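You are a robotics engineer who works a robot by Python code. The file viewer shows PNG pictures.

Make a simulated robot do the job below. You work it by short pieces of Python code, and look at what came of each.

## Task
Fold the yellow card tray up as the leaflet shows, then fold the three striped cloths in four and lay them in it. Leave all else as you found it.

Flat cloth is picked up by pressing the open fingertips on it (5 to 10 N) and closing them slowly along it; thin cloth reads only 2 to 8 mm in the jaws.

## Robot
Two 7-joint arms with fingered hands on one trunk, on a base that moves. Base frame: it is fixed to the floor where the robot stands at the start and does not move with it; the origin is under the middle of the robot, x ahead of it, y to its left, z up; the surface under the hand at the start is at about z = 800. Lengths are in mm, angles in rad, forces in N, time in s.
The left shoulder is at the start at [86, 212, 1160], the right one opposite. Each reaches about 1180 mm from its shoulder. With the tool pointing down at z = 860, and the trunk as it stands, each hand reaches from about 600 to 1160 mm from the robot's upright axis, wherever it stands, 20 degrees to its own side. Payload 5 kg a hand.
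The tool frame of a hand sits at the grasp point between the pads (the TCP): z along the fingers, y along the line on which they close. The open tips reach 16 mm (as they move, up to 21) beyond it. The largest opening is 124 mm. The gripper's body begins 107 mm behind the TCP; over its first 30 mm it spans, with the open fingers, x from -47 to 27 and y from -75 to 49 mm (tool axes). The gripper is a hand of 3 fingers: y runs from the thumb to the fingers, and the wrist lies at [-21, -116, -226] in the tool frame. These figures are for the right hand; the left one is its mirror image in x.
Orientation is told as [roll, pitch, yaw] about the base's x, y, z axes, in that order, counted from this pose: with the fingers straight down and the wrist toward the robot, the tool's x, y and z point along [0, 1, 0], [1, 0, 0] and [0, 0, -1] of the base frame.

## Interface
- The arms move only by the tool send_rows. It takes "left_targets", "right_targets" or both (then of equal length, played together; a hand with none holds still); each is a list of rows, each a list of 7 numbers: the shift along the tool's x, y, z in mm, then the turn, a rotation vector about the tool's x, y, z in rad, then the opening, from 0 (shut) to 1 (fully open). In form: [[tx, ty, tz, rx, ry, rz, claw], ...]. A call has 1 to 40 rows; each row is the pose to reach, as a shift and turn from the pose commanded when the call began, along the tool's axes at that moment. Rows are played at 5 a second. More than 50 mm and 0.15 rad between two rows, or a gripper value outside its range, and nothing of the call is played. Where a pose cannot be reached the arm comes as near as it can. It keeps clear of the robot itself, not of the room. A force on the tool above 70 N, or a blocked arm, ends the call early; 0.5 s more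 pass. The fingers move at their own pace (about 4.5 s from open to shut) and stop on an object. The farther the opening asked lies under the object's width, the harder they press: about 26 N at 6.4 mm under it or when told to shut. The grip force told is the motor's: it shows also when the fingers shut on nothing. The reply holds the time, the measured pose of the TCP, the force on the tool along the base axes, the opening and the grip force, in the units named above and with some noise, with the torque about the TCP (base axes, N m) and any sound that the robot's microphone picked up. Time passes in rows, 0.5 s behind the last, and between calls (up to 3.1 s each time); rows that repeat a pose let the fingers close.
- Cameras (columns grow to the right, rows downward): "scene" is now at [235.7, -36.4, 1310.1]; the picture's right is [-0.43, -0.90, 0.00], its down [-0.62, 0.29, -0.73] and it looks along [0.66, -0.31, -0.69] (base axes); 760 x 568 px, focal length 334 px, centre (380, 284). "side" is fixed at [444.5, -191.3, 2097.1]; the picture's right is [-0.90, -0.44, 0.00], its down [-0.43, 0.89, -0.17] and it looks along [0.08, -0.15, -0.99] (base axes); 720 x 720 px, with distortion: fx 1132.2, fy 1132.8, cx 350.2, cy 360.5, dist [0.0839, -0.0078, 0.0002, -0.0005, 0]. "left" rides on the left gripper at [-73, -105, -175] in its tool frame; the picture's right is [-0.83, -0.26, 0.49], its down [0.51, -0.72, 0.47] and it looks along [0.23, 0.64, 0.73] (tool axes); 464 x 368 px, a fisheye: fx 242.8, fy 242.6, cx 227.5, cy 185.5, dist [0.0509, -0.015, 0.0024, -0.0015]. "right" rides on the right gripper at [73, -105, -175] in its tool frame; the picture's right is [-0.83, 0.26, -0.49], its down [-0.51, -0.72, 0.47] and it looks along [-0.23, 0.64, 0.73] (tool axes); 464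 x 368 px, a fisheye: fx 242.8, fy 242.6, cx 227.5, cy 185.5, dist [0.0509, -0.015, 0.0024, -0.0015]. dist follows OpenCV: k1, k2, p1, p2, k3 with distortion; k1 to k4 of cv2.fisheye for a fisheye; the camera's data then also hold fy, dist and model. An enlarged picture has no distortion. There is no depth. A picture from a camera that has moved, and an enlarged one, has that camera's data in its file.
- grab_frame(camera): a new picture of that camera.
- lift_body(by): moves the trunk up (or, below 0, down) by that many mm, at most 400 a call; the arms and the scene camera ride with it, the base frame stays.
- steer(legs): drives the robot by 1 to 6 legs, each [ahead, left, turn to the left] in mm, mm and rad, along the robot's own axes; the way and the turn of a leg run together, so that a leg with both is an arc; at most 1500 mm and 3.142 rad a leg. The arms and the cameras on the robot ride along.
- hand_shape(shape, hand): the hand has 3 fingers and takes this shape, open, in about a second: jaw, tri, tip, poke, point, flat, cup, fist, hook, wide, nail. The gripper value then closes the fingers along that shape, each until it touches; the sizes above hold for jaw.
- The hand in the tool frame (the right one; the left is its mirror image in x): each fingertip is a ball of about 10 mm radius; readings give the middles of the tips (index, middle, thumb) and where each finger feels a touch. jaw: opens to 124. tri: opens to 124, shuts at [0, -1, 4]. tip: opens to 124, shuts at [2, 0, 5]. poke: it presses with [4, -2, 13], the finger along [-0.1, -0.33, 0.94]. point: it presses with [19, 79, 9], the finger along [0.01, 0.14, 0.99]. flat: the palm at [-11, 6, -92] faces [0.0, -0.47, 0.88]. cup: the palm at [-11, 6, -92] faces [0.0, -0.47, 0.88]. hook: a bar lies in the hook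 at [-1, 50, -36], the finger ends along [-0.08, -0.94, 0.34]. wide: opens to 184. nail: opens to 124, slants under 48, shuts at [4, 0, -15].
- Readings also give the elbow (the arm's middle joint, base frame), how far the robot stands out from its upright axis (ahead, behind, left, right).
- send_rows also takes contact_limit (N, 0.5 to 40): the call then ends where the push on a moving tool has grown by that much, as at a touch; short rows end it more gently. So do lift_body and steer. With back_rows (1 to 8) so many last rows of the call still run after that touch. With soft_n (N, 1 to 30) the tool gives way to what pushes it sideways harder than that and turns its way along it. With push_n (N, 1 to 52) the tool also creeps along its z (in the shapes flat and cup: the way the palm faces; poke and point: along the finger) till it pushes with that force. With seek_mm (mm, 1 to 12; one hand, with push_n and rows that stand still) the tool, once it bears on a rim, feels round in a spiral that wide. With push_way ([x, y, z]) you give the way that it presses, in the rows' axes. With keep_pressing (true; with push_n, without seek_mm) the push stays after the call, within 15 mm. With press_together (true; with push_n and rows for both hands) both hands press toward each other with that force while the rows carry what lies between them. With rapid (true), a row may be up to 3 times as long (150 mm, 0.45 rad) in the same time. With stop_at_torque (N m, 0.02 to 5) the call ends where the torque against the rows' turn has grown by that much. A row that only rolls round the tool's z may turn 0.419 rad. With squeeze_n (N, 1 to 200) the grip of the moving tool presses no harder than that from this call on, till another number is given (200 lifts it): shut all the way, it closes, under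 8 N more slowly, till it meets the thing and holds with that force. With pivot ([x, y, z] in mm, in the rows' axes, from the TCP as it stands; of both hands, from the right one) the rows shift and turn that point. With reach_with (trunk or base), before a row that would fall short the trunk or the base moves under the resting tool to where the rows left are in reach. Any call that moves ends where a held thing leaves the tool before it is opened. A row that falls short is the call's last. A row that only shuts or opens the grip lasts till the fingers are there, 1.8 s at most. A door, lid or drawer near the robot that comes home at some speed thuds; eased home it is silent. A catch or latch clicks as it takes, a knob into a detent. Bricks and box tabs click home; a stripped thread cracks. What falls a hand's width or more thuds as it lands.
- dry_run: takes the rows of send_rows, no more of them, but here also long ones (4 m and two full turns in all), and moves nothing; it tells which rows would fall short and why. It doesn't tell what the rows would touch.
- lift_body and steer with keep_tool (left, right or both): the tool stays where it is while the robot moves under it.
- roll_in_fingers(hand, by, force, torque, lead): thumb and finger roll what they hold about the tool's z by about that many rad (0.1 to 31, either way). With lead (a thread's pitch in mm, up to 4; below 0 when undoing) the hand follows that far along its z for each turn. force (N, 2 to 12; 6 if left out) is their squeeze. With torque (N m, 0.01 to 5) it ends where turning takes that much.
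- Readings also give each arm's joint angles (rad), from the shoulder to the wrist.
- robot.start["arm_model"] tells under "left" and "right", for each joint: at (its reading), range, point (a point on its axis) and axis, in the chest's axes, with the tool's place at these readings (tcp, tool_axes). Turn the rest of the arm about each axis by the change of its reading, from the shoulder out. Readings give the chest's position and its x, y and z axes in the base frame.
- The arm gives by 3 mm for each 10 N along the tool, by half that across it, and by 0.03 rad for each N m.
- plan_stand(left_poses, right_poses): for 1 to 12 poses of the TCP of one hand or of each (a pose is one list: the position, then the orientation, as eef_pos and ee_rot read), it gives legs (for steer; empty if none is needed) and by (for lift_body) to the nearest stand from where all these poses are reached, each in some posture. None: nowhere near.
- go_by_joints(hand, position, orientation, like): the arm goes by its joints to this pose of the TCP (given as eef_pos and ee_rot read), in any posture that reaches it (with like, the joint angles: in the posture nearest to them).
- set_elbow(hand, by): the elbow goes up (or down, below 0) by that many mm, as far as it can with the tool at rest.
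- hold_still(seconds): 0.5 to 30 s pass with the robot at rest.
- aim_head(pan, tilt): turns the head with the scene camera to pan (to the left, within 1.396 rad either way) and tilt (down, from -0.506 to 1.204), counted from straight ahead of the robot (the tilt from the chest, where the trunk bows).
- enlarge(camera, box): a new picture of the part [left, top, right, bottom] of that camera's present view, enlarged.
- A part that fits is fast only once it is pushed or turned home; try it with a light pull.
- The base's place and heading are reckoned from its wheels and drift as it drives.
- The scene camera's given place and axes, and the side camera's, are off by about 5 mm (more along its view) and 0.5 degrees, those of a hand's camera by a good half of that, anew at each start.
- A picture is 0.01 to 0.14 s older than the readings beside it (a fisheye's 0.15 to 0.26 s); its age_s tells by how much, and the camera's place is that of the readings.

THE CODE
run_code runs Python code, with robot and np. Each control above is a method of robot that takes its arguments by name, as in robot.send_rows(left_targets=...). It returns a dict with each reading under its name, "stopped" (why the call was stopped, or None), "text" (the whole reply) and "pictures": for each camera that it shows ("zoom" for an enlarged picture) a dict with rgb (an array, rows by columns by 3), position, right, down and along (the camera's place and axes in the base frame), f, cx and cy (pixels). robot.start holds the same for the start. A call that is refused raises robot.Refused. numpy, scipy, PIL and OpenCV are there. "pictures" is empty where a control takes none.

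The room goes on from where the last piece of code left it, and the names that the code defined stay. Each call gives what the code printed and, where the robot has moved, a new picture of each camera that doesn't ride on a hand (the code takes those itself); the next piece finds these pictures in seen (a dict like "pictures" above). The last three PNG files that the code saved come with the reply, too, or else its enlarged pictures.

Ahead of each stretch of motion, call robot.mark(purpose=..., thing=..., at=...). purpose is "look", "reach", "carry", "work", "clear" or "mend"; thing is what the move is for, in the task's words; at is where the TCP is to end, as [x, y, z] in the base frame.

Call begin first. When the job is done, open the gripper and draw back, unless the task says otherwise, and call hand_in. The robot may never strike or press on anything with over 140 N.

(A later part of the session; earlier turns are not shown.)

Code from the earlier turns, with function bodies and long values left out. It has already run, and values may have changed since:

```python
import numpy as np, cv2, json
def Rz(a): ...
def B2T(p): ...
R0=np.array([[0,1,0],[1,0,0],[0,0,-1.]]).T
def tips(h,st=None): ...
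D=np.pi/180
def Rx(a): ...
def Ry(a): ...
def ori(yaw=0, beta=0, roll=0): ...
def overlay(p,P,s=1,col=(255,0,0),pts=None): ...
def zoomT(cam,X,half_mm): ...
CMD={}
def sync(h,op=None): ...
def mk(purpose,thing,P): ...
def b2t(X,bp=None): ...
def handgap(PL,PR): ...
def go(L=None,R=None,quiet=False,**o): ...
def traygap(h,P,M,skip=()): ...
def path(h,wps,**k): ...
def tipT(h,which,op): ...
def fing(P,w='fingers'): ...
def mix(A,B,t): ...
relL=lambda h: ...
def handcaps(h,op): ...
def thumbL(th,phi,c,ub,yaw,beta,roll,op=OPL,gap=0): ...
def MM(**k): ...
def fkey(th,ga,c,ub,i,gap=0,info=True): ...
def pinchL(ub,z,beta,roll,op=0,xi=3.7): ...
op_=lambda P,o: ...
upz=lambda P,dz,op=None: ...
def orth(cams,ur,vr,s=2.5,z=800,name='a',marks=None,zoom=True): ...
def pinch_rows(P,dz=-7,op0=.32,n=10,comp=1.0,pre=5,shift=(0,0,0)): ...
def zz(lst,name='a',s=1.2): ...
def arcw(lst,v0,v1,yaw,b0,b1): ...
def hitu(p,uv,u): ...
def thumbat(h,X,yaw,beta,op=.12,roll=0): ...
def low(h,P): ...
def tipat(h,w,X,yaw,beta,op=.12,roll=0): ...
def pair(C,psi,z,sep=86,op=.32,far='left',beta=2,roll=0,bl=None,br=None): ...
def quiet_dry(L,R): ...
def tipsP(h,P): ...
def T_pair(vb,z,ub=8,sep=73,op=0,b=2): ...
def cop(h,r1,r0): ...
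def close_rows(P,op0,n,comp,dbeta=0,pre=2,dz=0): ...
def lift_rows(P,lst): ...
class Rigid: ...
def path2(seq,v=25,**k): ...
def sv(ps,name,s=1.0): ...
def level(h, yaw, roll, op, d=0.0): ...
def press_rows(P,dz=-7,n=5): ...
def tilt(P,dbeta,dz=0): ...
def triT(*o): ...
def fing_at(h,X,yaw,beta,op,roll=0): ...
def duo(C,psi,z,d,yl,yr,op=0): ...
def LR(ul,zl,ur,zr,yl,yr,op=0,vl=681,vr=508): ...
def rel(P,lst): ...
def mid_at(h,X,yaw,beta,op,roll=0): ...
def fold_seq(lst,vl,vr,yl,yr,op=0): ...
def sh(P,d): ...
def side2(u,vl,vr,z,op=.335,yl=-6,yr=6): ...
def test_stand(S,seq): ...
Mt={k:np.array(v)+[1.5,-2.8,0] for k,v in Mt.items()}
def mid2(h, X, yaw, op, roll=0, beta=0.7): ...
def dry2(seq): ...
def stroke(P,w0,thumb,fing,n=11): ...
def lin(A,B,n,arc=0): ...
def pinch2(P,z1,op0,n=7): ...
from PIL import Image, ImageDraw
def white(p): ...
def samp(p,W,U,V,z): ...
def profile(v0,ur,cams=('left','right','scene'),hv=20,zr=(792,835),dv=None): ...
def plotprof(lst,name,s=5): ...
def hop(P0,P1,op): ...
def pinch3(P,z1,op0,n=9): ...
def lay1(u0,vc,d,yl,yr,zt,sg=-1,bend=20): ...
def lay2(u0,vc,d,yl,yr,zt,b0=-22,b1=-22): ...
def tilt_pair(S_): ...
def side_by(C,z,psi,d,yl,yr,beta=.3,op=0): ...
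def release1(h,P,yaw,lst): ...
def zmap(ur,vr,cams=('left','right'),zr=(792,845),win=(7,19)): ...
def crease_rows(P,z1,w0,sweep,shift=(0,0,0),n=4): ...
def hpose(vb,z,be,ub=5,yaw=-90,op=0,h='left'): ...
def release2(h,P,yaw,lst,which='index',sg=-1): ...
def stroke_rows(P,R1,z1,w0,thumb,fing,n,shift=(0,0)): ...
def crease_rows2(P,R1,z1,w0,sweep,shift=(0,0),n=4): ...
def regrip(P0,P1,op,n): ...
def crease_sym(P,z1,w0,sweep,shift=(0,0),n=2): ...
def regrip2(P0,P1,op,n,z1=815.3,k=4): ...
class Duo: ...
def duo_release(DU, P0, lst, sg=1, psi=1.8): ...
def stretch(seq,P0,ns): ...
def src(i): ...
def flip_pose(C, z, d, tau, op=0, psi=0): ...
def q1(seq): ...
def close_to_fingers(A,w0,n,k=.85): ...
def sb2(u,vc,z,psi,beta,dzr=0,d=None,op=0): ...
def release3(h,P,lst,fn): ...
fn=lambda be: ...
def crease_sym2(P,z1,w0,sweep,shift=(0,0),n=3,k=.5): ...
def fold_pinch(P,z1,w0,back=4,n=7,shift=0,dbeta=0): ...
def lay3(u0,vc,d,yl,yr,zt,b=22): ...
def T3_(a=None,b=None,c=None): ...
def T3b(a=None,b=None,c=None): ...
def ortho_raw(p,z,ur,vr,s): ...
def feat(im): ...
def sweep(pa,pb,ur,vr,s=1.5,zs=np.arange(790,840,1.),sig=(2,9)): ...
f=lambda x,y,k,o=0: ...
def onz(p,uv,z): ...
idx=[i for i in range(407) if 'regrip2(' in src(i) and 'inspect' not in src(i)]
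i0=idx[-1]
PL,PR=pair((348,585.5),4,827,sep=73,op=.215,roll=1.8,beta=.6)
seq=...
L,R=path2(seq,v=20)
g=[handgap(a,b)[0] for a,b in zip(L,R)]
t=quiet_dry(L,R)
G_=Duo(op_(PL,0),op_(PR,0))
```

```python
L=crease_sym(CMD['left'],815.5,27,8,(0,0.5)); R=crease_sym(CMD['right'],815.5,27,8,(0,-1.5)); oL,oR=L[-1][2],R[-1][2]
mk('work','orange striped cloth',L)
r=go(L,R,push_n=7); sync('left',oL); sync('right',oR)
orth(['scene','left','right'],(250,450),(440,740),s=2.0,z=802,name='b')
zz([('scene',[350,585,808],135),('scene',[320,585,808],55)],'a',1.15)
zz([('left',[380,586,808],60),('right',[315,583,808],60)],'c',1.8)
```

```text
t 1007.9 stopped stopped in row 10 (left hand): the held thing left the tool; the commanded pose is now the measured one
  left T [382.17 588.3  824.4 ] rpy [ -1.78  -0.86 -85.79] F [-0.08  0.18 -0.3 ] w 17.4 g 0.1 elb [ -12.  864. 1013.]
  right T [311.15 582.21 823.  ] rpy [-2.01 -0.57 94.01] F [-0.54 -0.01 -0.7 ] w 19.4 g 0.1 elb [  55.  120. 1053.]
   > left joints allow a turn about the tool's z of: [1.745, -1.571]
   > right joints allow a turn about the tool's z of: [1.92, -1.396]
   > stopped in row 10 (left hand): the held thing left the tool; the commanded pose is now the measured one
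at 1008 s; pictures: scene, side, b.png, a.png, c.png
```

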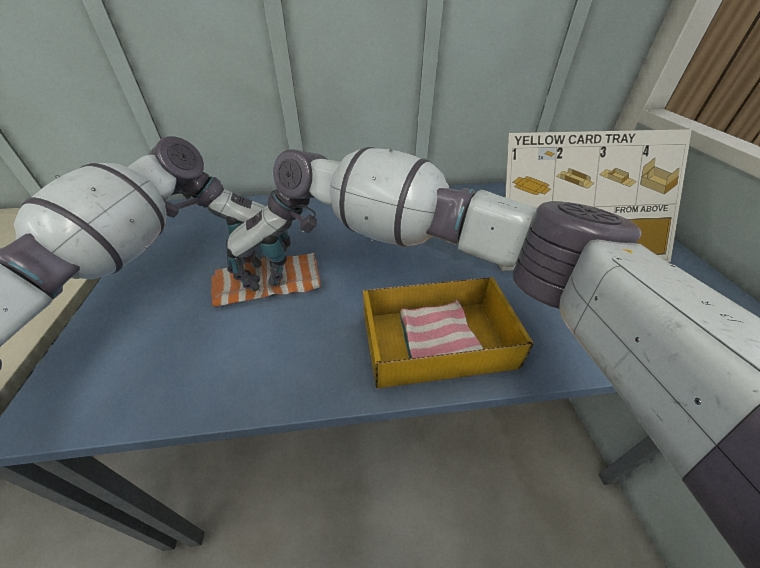

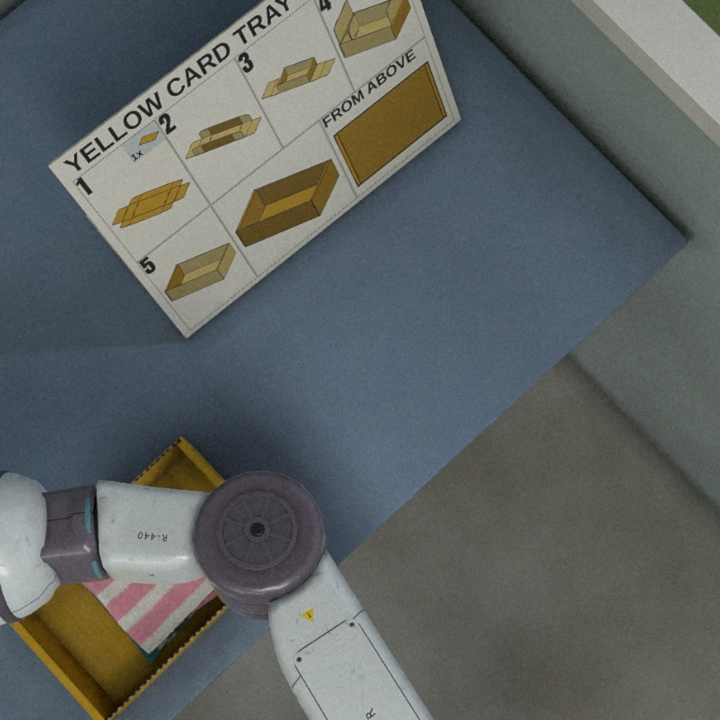

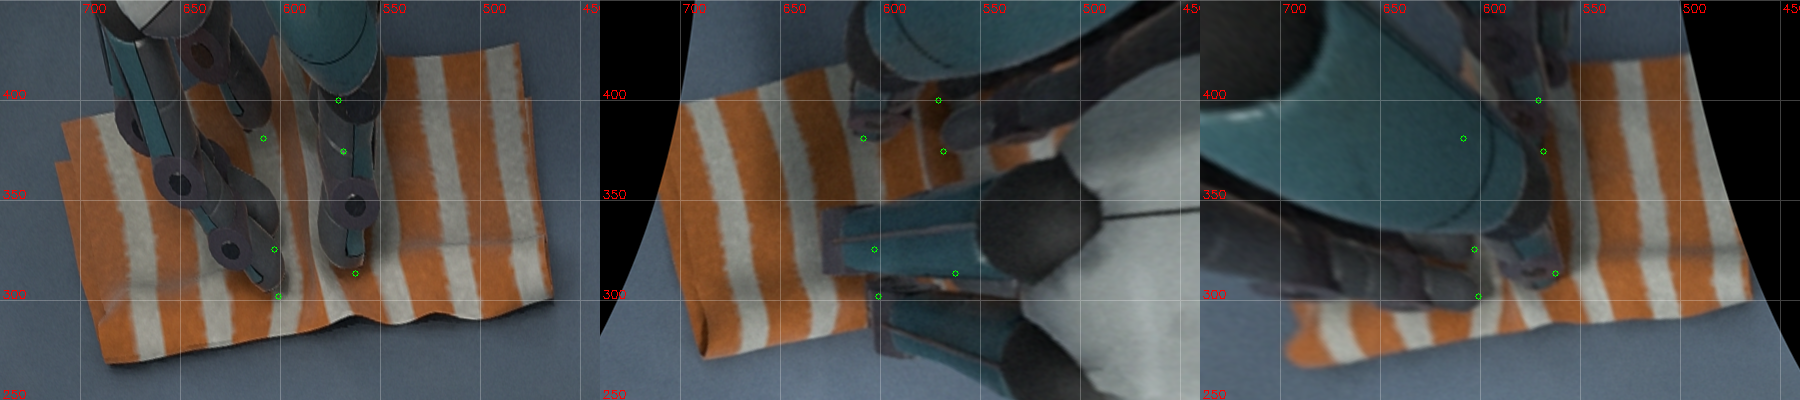

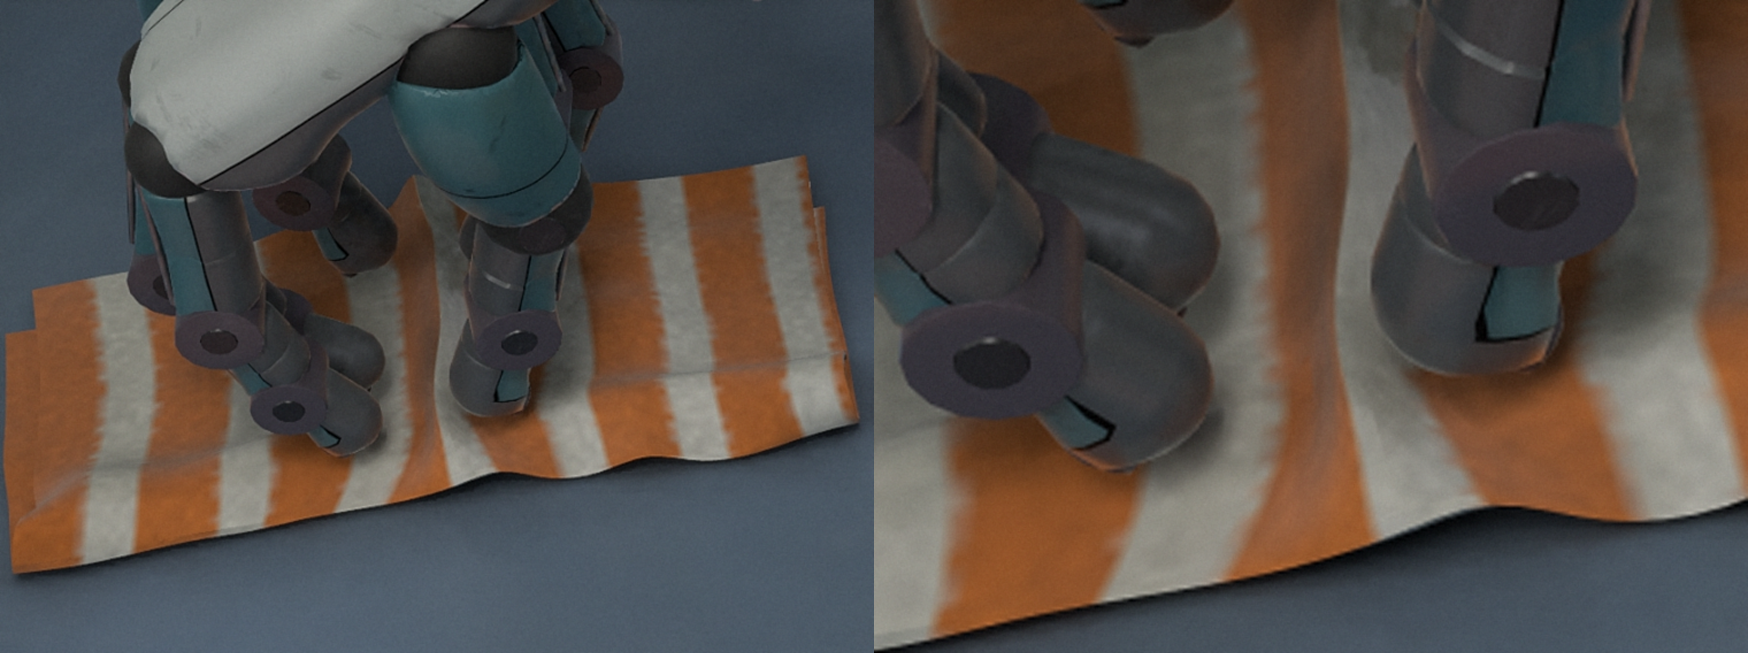

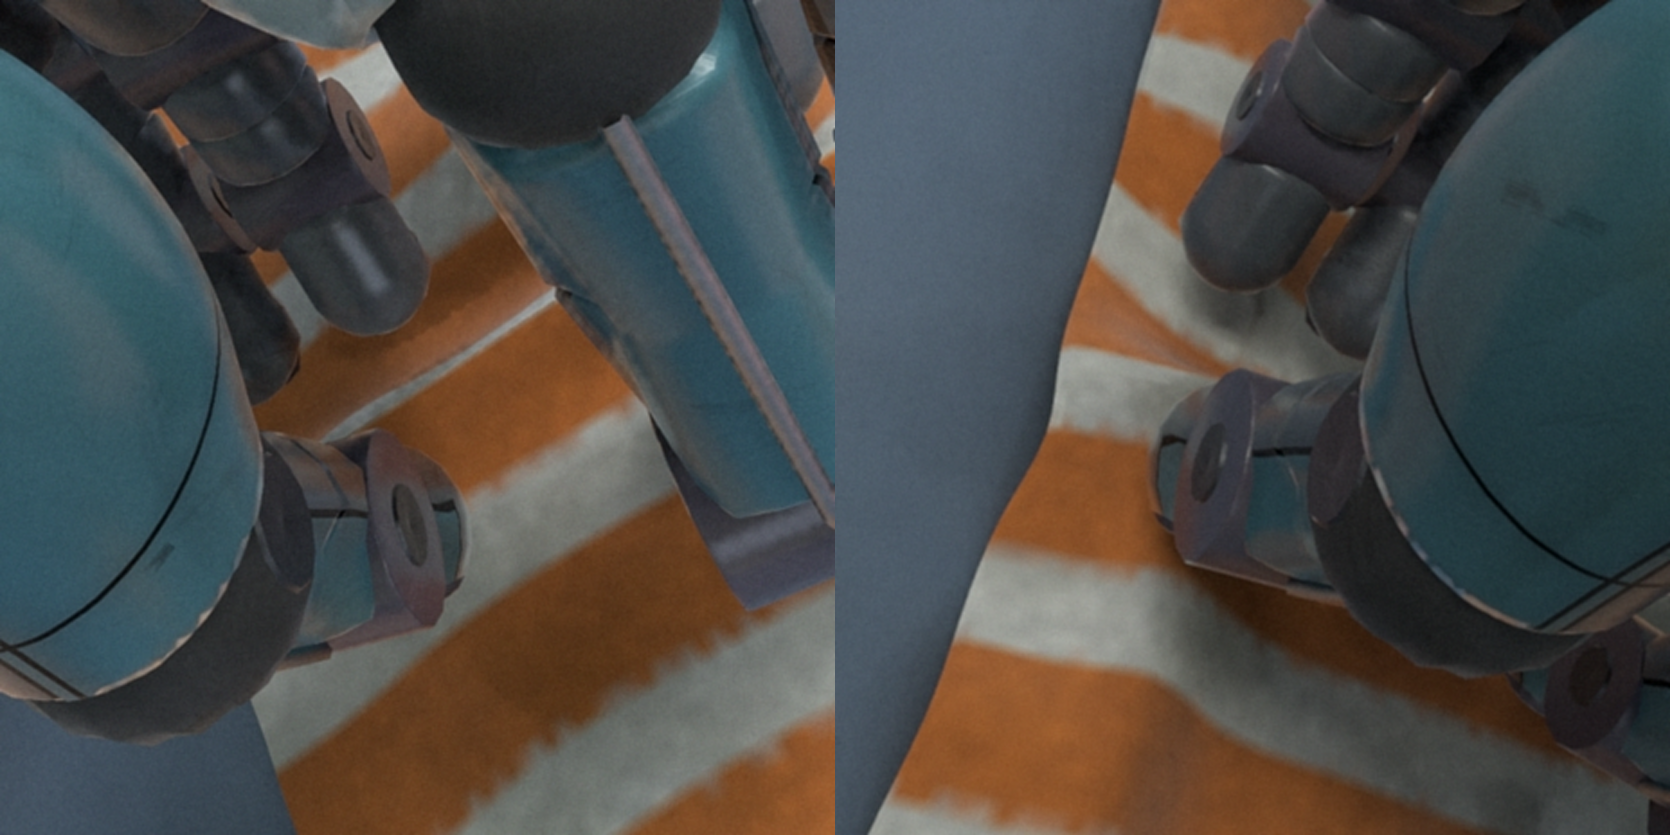

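```python
sync('left',17.4/124); sync('right',19.4/124)
PL,PR=pair((342,584),6,816,sep=72,op=.41,roll=1.8,beta=.6)
L=regrip2(CMD['left'],PL,.41,11,k=5); R=regrip2(CMD['right'],PR,.41,11,k=5)
L[:6]=[upz(p,z) for p,z in zip(L[:6],(4,6,7,7,6,4))]; R[:6]=[upz(p,z) for p,z in zip(R[:6],(5,8,9,9,7,5))]
print(tipsP('left',L[8]),tipsP('right',R[8]),min(handgap(a,b)[0] for a,b in zip(L,R)))
t=quiet_dry(L,R); print(t)
if t.startswith('every'):
    mk('reach','orange striped cloth',L[:6])
    r=go(L[:6],R[:6],quiet=True); print(r['left_width'],r['right_width'])
    if not r['stopped']:
        mk('work','orange striped cloth',L)
        r=go(L[6:],R[6:],push_n=9); CMD['left']=op_(CMD['left'],0); CMD['right']=op_(CMD['right'],0); print(r['left_fingertips'],r['right_fingertips'])
    orth(['scene','left','right'],(250,450),(440,740),s=2.0,z=802,name='b')
    zz([('scene',[345,585,808],135),('scene',[310,585,815],55)],'a',1.15)
```

```text
[array([369.7, 551.7, 810.7]), array([393.8, 553.8, 809.9]), array([370.9, 623.2, 810.9])] [array([291.1, 613.9, 810.1]), array([315.1, 616.8, 810.9]), array([307.1, 544.2, 810.9])] 16.8
every row is in reach
49.6 50.2
t 1015.3 stopped None
  left T [372.79 586.58 813.4 ] rpy [ -1.49  -0.92 -84.24] F [-0.38  1.14  9.5 ] w 9.0 g 25.9 elb [ -21.  870. 1002.]
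  right T [301.97 580.79 813.6 ] rpy [-2.01 -1.03 95.9 ] F [1.37 1.13 9.8 ] w 6.7 g 26.8 elb [  51.  118. 1041.]
   > left_mean force: [-0.67, 0.04, 8.77]
   > right_mean force: [0.11, 0.46, 8.95]
   > left joints allow a turn about the tool's z of: [1.92, -1.571]
   > right joints allow a turn about the tool's z of: [1.92, -1.396]
[[-8.5, 13.1, 2.6], [15.5, 10.0, 2.5], [-0.9, -4.7, 0.5]] [[8.3, 11.7, 3.8], [-14.7, 11.6, 4.4], [-0.1, -8.9, 2.5]]
at 1015 s; pictures: scene, side, b.png, a.png
```

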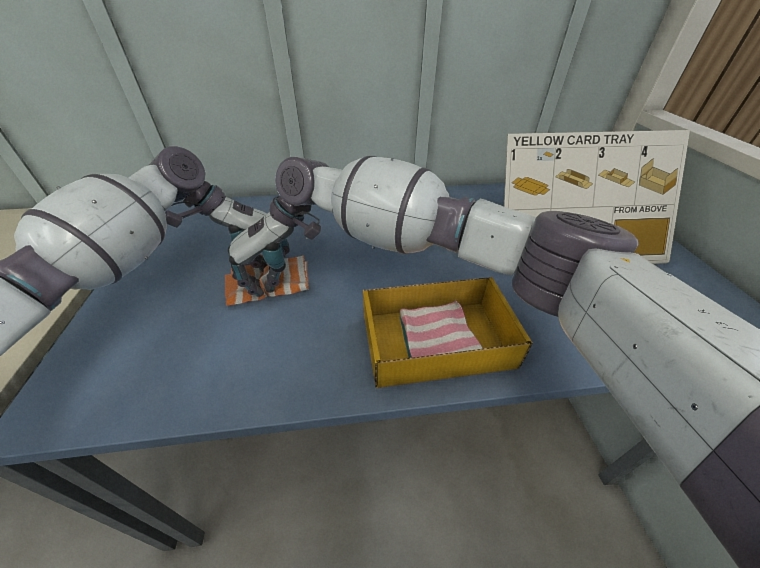

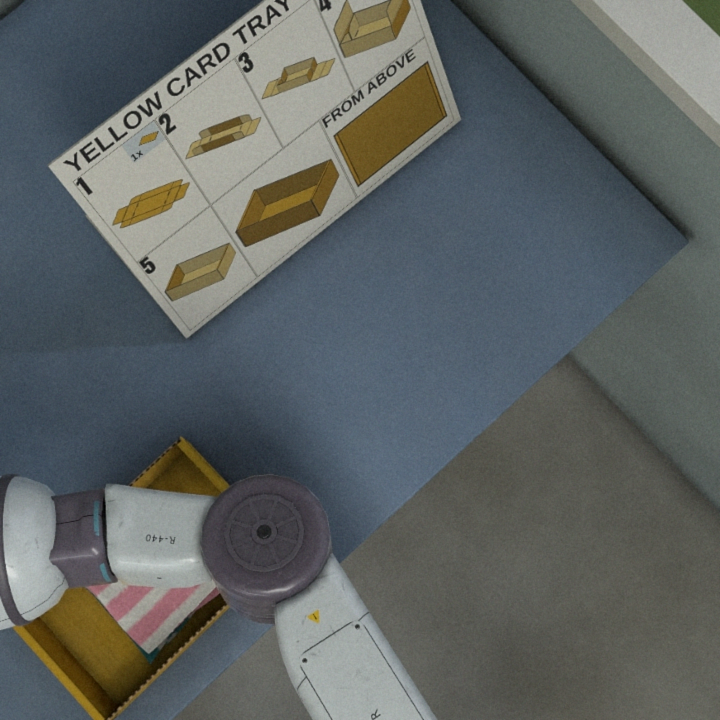

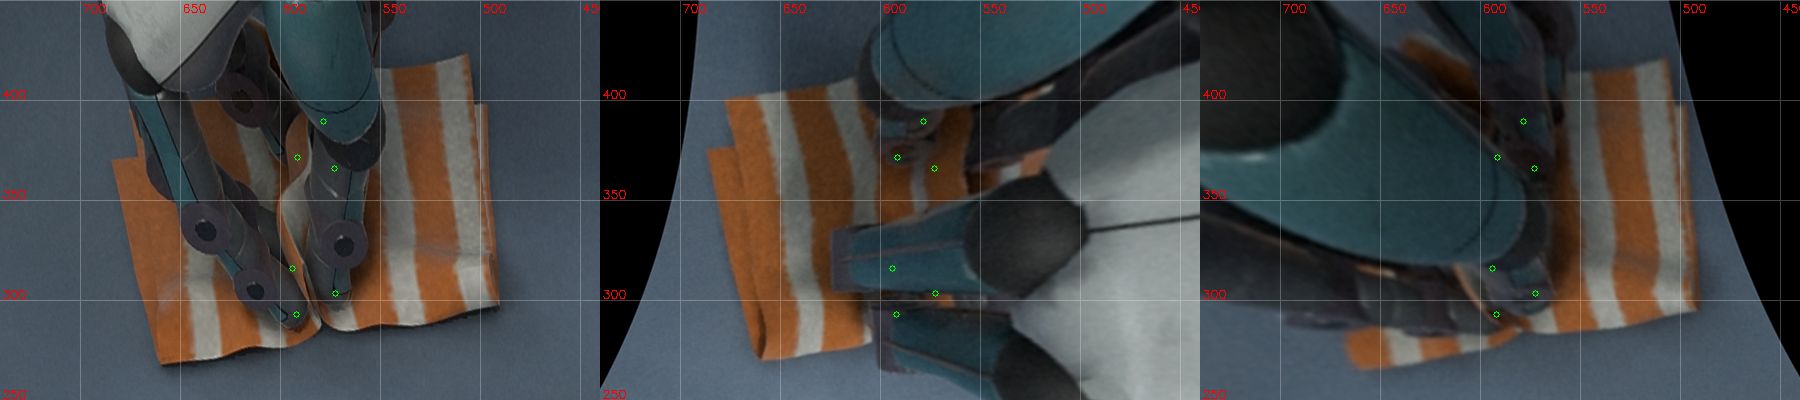

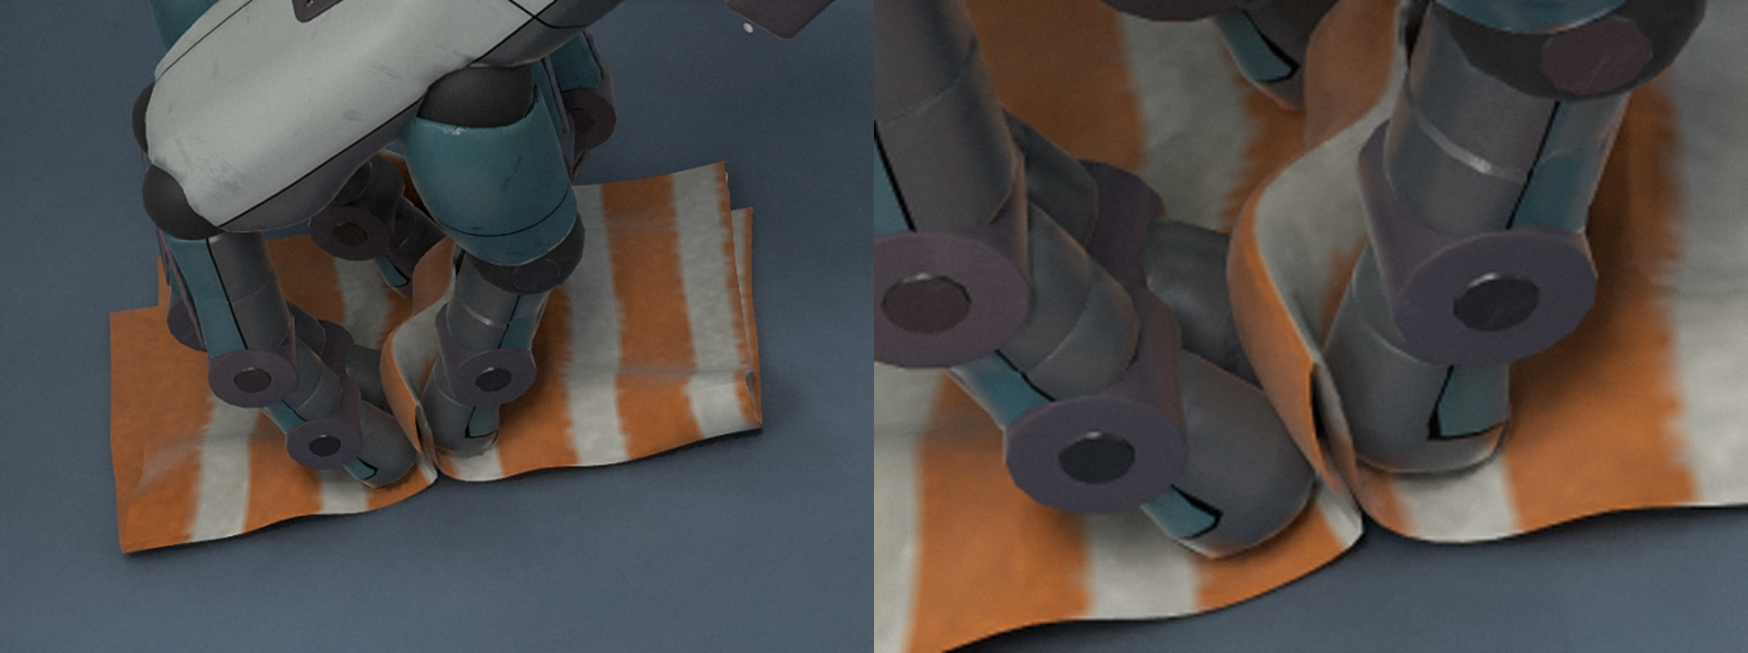

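```python
orth(['scene','side'],(30,230),(100,390),s=3.0,z=815,name='b')
pa=zoomT('scene',[129,243,815],110); pb=zoomT('side',[129,243,815],120)
Image.fromarray(np.hstack([overlay(pa,{},1.2)[:680],overlay(pb,{},1.2)[:680]])).save('a.png')
print(b2t([0,0,0]),b2t([0,50,0]),b2t([50,0,0]))
```

```text
[129. 243.   0.] [127.43 292.98   0.  ] [178.98 244.57   0.  ]
at 1015 s; pictures: b.png, a.png
```

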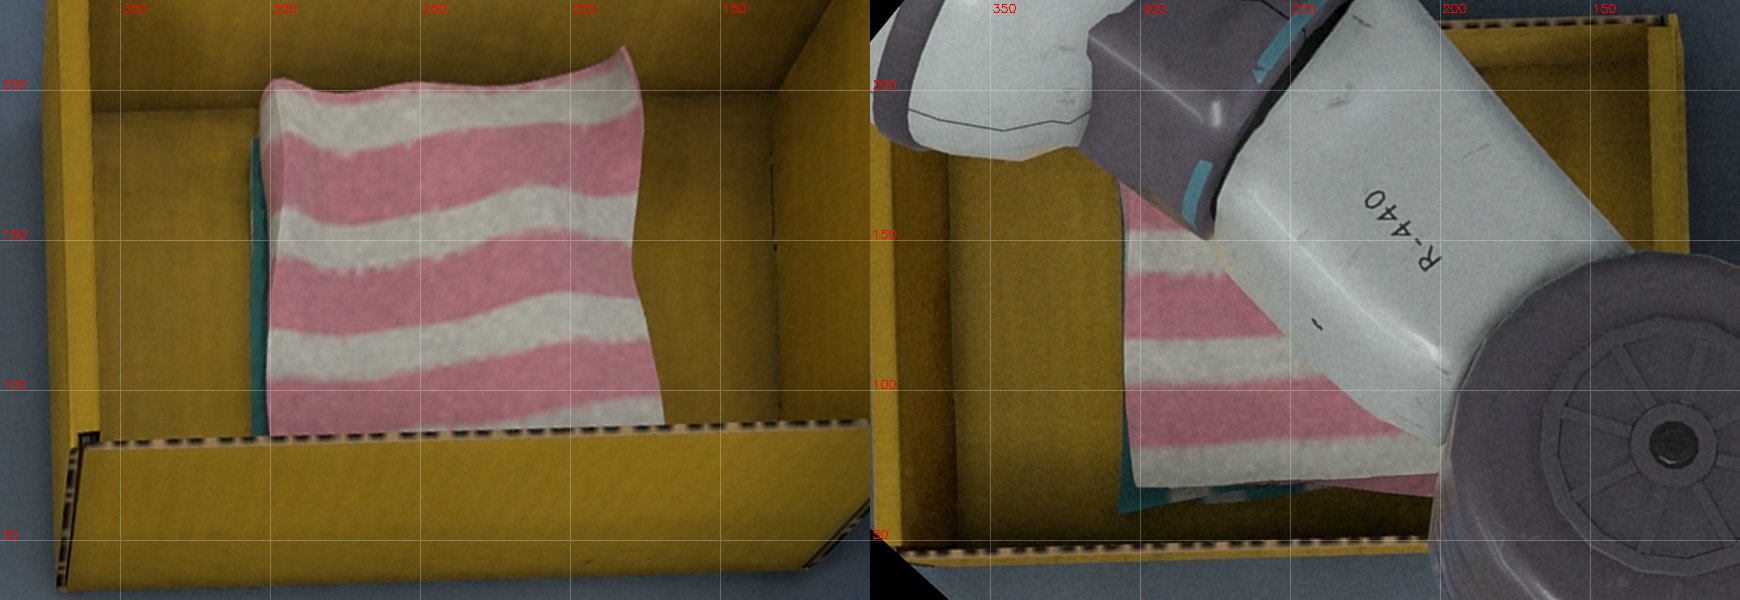

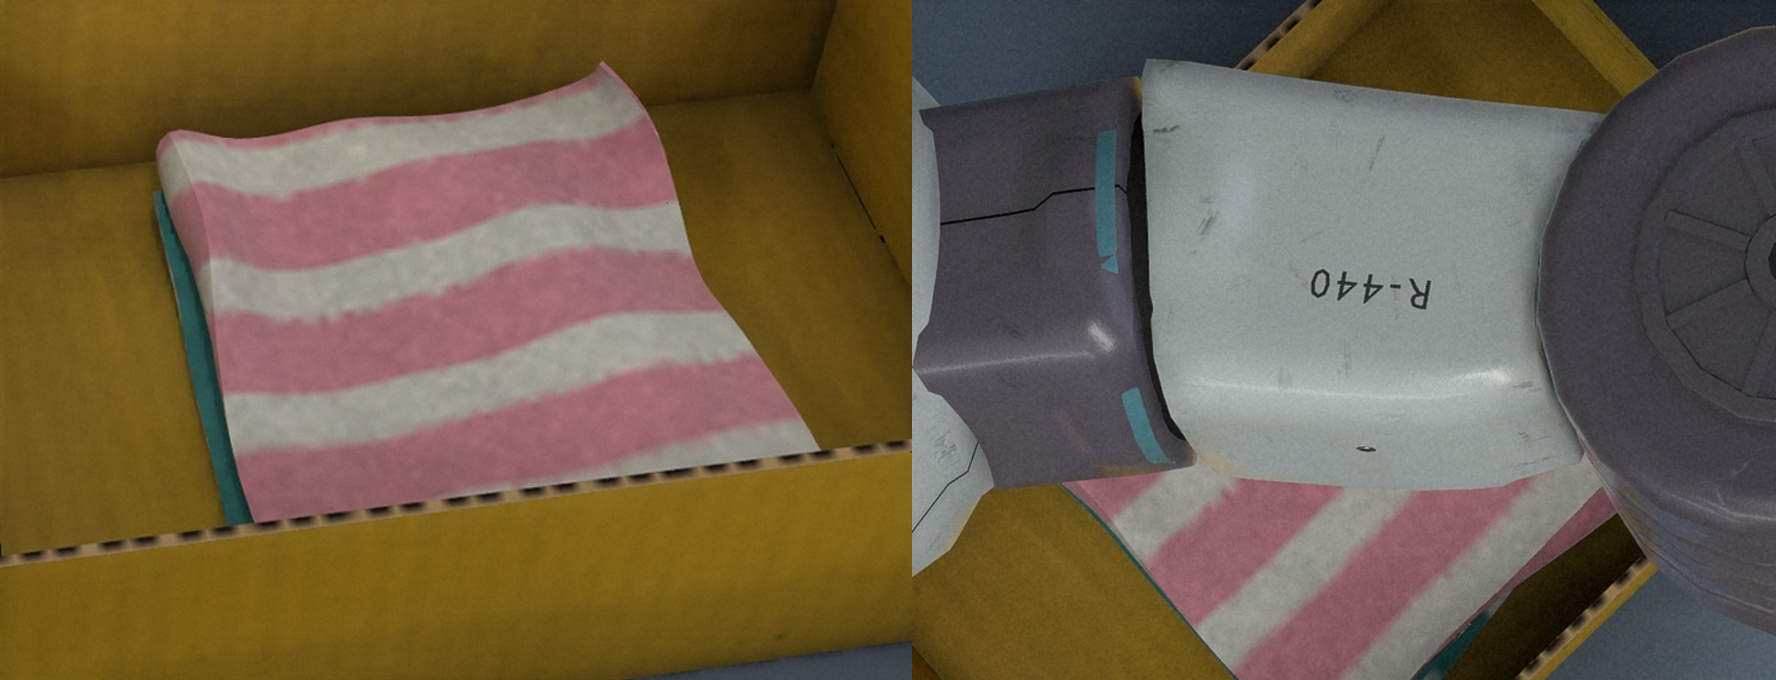

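```python
L=[upz(CMD['left'],z) for z in (6,14,24)]; R=[upz(CMD['right'],z) for z in (6,14,24)]
GD=Duo((CMD['left'][0],Rz(-84.2*D)@Ry(-.6*D)@Rx(-1.75*D)@R0,0),(CMD['right'][0],Rz(95.9*D)@Ry(-.6*D)@Rx(-1.75*D)@R0,0)); print(GD.C,GD.psi,GD.sep)
lay=[GD.tray(vb,z,tau,-10) for vb,z,tau in[(69,970,12),(89,936,18),(87,915,22),(58,910,24),(25,892,22),(-8,866,17),(-31,847,12)]]
seq=[GD.at(GD.C+[0,0,70],GD.psi),GD.at([310,545,965],4),GD.at([215,430,1010],2),GD.tray(75,1010,6,-2)]
print(q1(seq+lay))
for s in lay: print(traygap('left',s[0],Mt,skip=('floor',)),traygap('right',s[1],Mt,skip=('floor',)))
L2=path('left',[s[0] for s in seq],v=21,start=L[-1]); R2=path('right',[s[1] for s in seq],n=len(L2),start=R[-1])
L+=L2; R+=R2; t=quiet_dry(L,R); print(len(L),len(R),t,min(handgap(a,b)[0] for a,b in zip(L,R)))
if t.startswith('every') and len(L)==len(R):
    mk('carry','orange striped cloth',L)
    r=go(L,R)
    c=(CMD['left'][0]+CMD['right'][0])/2-[0,0,60]
    ps=zoomT('scene',c,120); pl_=zoomT('left',c,110); pr_=zoomT('right',c,110); pd=zoomT('side',c,130)
    Image.fromarray(np.hstack([np.pad(im,((0,653-im.shape[0]),(0,0),(0,0))) for im in (overlay(p,{},1.15) for p in (ps,pl_,pr_))])).save('a.png')
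    Image.fromarray(overlay(pd,{},1.15)).save('b.png')
```

```text
[337.38 583.68 813.5 ] 4.670433299878177 71.05638606064906
every row is in reach
(88.6, 'middle2', 'far') (87.3, 'thumb3', 'near')
(55.4, 'thumb3', 'Ltop') (54.9, 'index2', 'Lin')
(37.4, 'thumb3', 'Ltop') (37.0, 'index2', 'Lin')
(35.1, 'middle1', 'far') (35.4, 'index2', 'near')
(26.9, 'middle1', 'far') (22.4, 'index2', 'near')
(24.2, 'middle1', 'far') (16.5, 'index2', 'near')
(14.1, 'middle0', 'Rtop') (15.5, 'thumb1', 'Rtop')
26 26 every row is in reach 15.3
t 1021.1 stopped None
  left T [ 162.48  317.53 1004.  ] rpy [ -1.72   5.5  -86.76] F [-2.11 -0.14  0.3 ] w 4.9 g 26.3 elb [  36.  798. 1078.]
  right T [  91.02  316.04 1005.9 ] rpy [-1.32 -6.07 93.03] F [ 1.55  0.44 -1.1 ] w 6.1 g 26.1 elb [-124. -181. 1117.]
   > left joints allow a turn about the tool's z of: [2.618, -1.571]
   > right joints allow a turn about the tool's z of: [2.793, -1.396]
at 1022 s; pictures: scene, side, a.png, b.png
```

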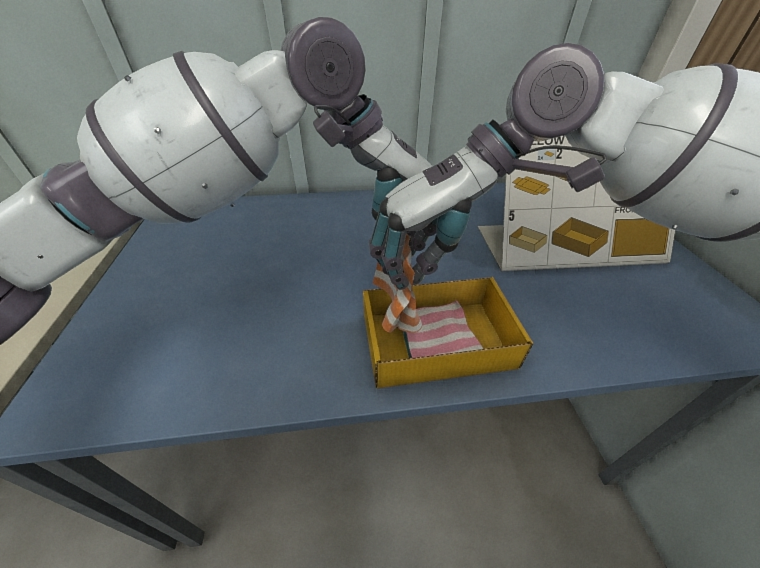

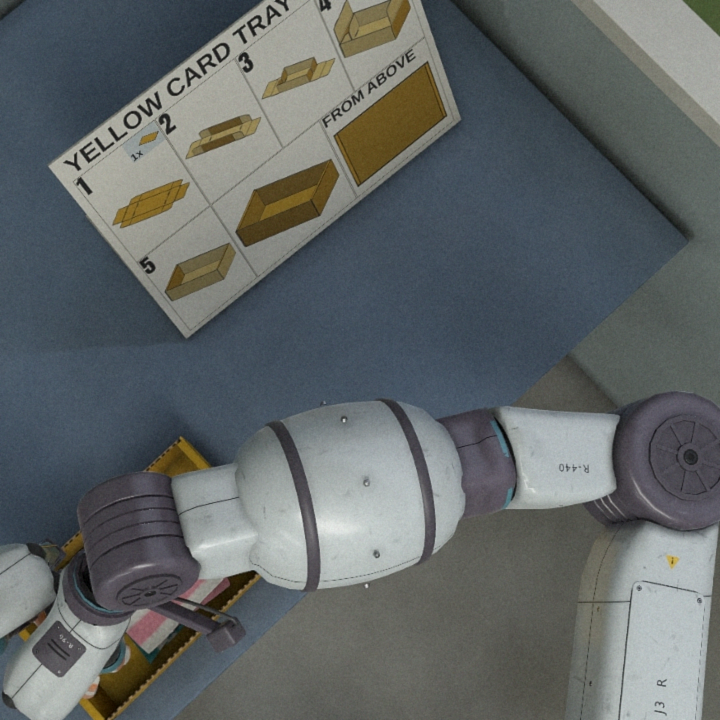

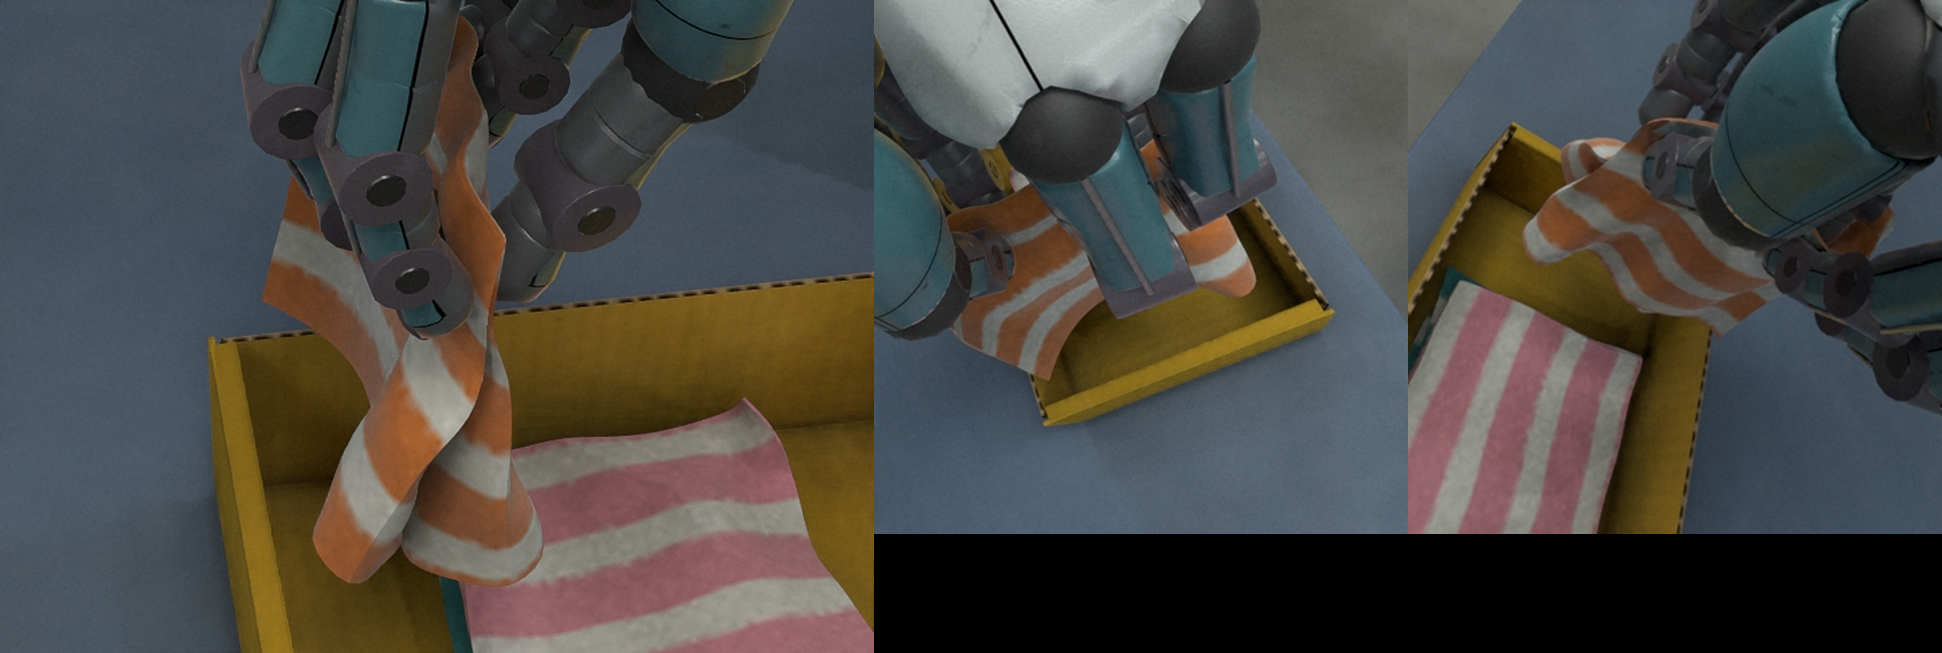

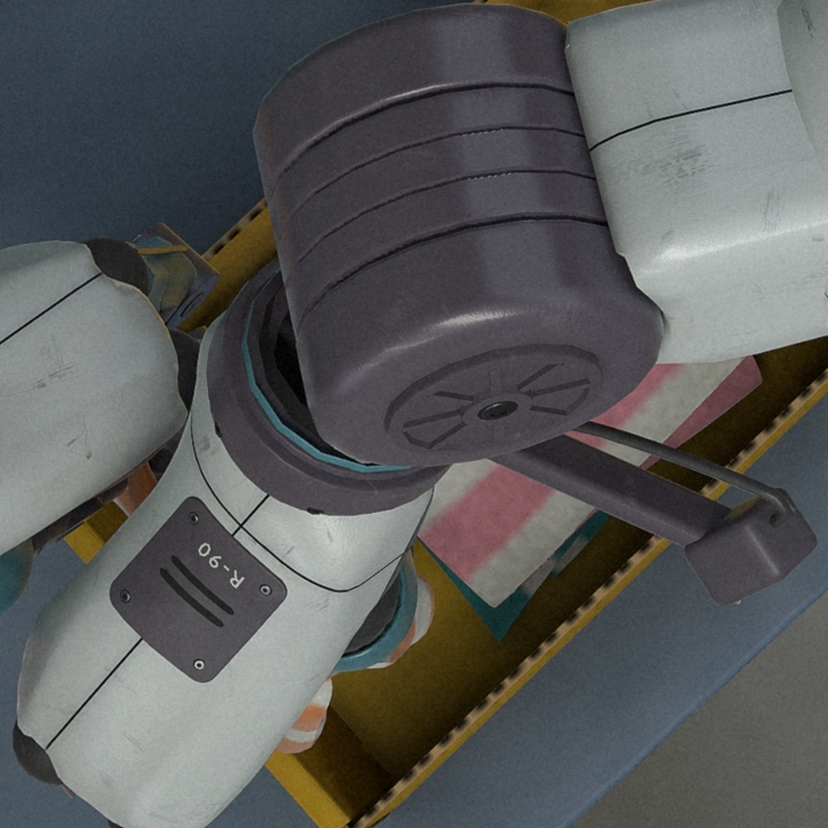

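```python
k=1.15
def T4(a=None,b=None,c_=None,d=None):
    o=[]
    if a: o.append((ps,np.array(a)/k))
    if b: o.append((pl_,np.array([b[0]-874,b[1]])/k))
    if c_: o.append((pr_,np.array([c_[0]-1408,c_[1]])/k))
    if d: o.append((pd,np.array(d)/k))
    return triT(*o)
print('L far',T4((263,300),(1048,378)))
print('L near',T4((355,583),(1248,292)),T4((355,583),None,(1563,160)),T4((355,583),None,None,(305,750)))
print('R near',T4((500,586),None,(1530,255)),T4((543,545),None,(1540,263)),T4((543,545),None,None,(435,600)))
zz([('left',c+[30,20,-25],75),('right',c+[10,0,-25],90)],'a',2)
zz([('scene',c+[0,10,-25],75)],'b',1.5)
```

```text
L far (array([188. , 360. , 906.2]), [0.7, 0.7])
L near (array([ 76. , 351. , 902.5]), [4.7, 4.7]) (array([ 70.8, 346.7, 908.6]), [0.9, 0.9]) (array([ 67.8, 350.2, 915.6]), [2.5, 2.5])
R near (array([ 81.8, 303.2, 887.2]), [1.2, 1.2]) (array([ 82.4, 293.7, 904.9]), [0.6, 0.6]) (array([ 76.2, 295.5, 912. ]), [0.3, 0.3])
at 1022 s; pictures: a.png, b.png
```

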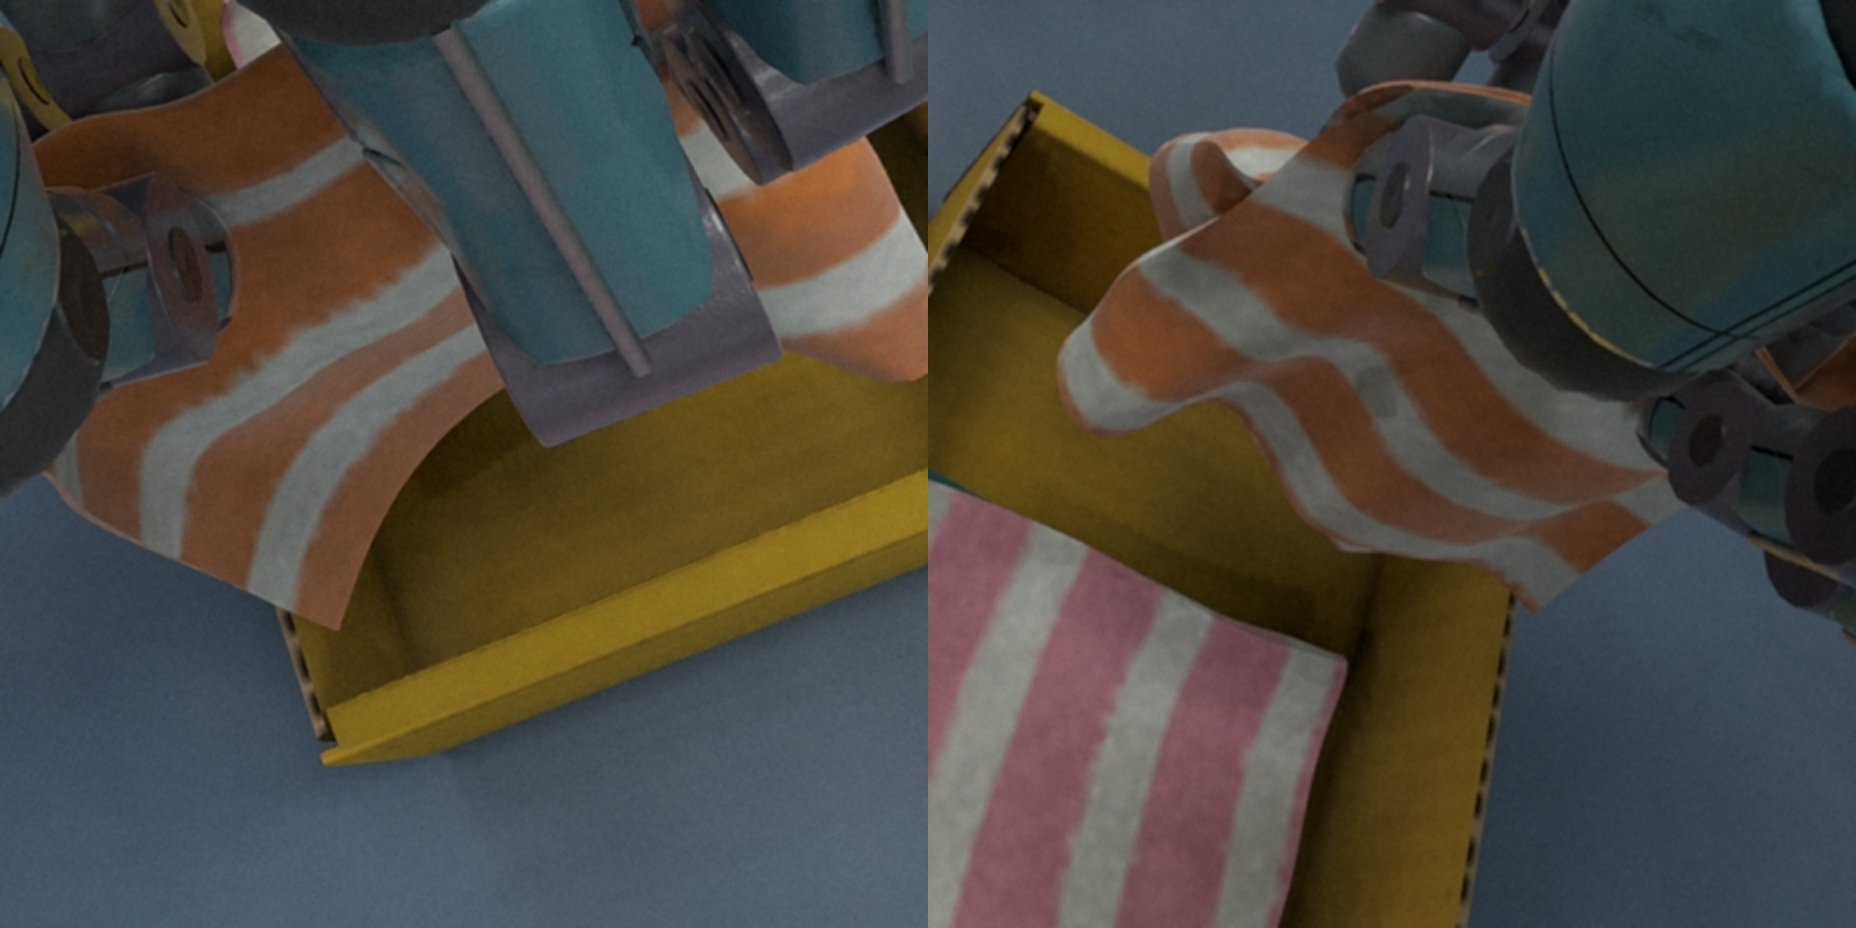

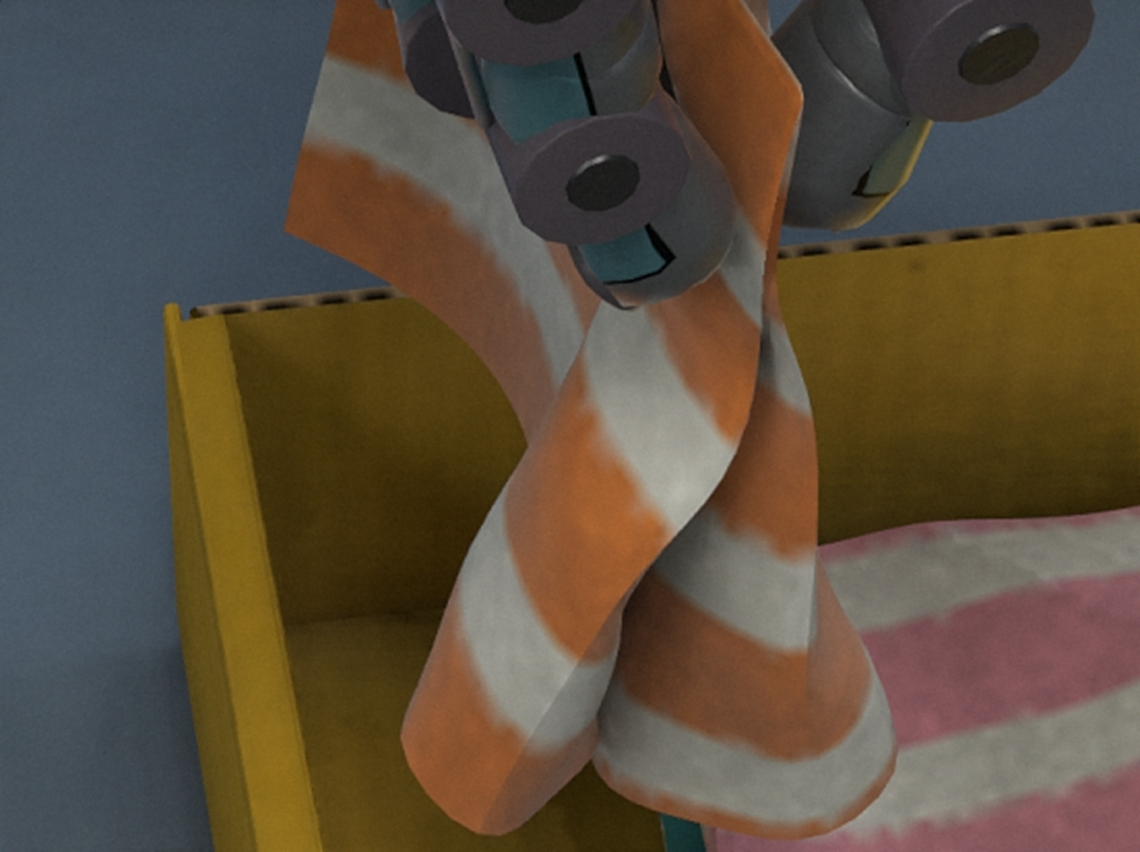

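```python
GD.L=(GD.L[0]*(69.5/GD.sep),GD.L[1]); GD.R=(GD.R[0]*(69.5/GD.sep),GD.R[1]); GD.sep=69.5
lay=[GD.tray(vb,z,tau,ub) for vb,z,tau,ub in[(60,995,7,-7),(58,966,9,-9),(82,936,17,-9),(86,917,22,-9),(58,914,24,-9),(25,896,22,-9),(-8,870,17,-9),(-31,850,12,-9)]]
L,R=path2(lay,v=13)
g=[min(traygap('left',a,Mt,skip=('floor',))[0],traygap('right',b,Mt,skip=('floor',))[0]) for a,b in zip(L,R)]; t=quiet_dry(L,R); hg=min(handgap(a,b)[0] for a,b in zip(L,R)); print(len(L),len(R),t,g,hg)
if t.startswith('every') and min(g)>5 and hg>10:
    mk('carry','orange striped cloth',L)
    r=go(L,R)
    zz([('scene',[129,243,825],140),('left',[129,260,825],110),('right',[129,250,825],110)],'a',1.15)
    zz([('side',[129,243,825],140)],'b',1.15)
```

```text
21 21 every row is in reach [122.3, 116.6, 105.2, 91.2, 80.1, 71.7, 64.0, 55.4, 41.8, 39.1, 38.2, 36.6, 33.3, 29.7, 25.3, 21.1, 18.6, 18.3, 18.2, 18.1, 14.5] 13.1
t 1026.7 stopped None
  left T [157.4  212.06 843.8 ] rpy [ -1.89  11.69 -86.88] F [-0.64 -0.27  0.4 ] w 4.6 g 26.1 elb [  48.  698. 1019.]
  right T [ 87.95 209.68 846.3 ] rpy [ -1.72 -12.2   93.03] F [-0.17  0.14 -0.4 ] w 5.8 g 25.5 elb [-230. -232. 1070.]
   > left joints allow a turn about the tool's z of: [2.618, -1.571]
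   > right joints allow a turn about the tool's z of: [2.793, -1.396]
at 1027 s; pictures: scene, side, a.png, b.png
```

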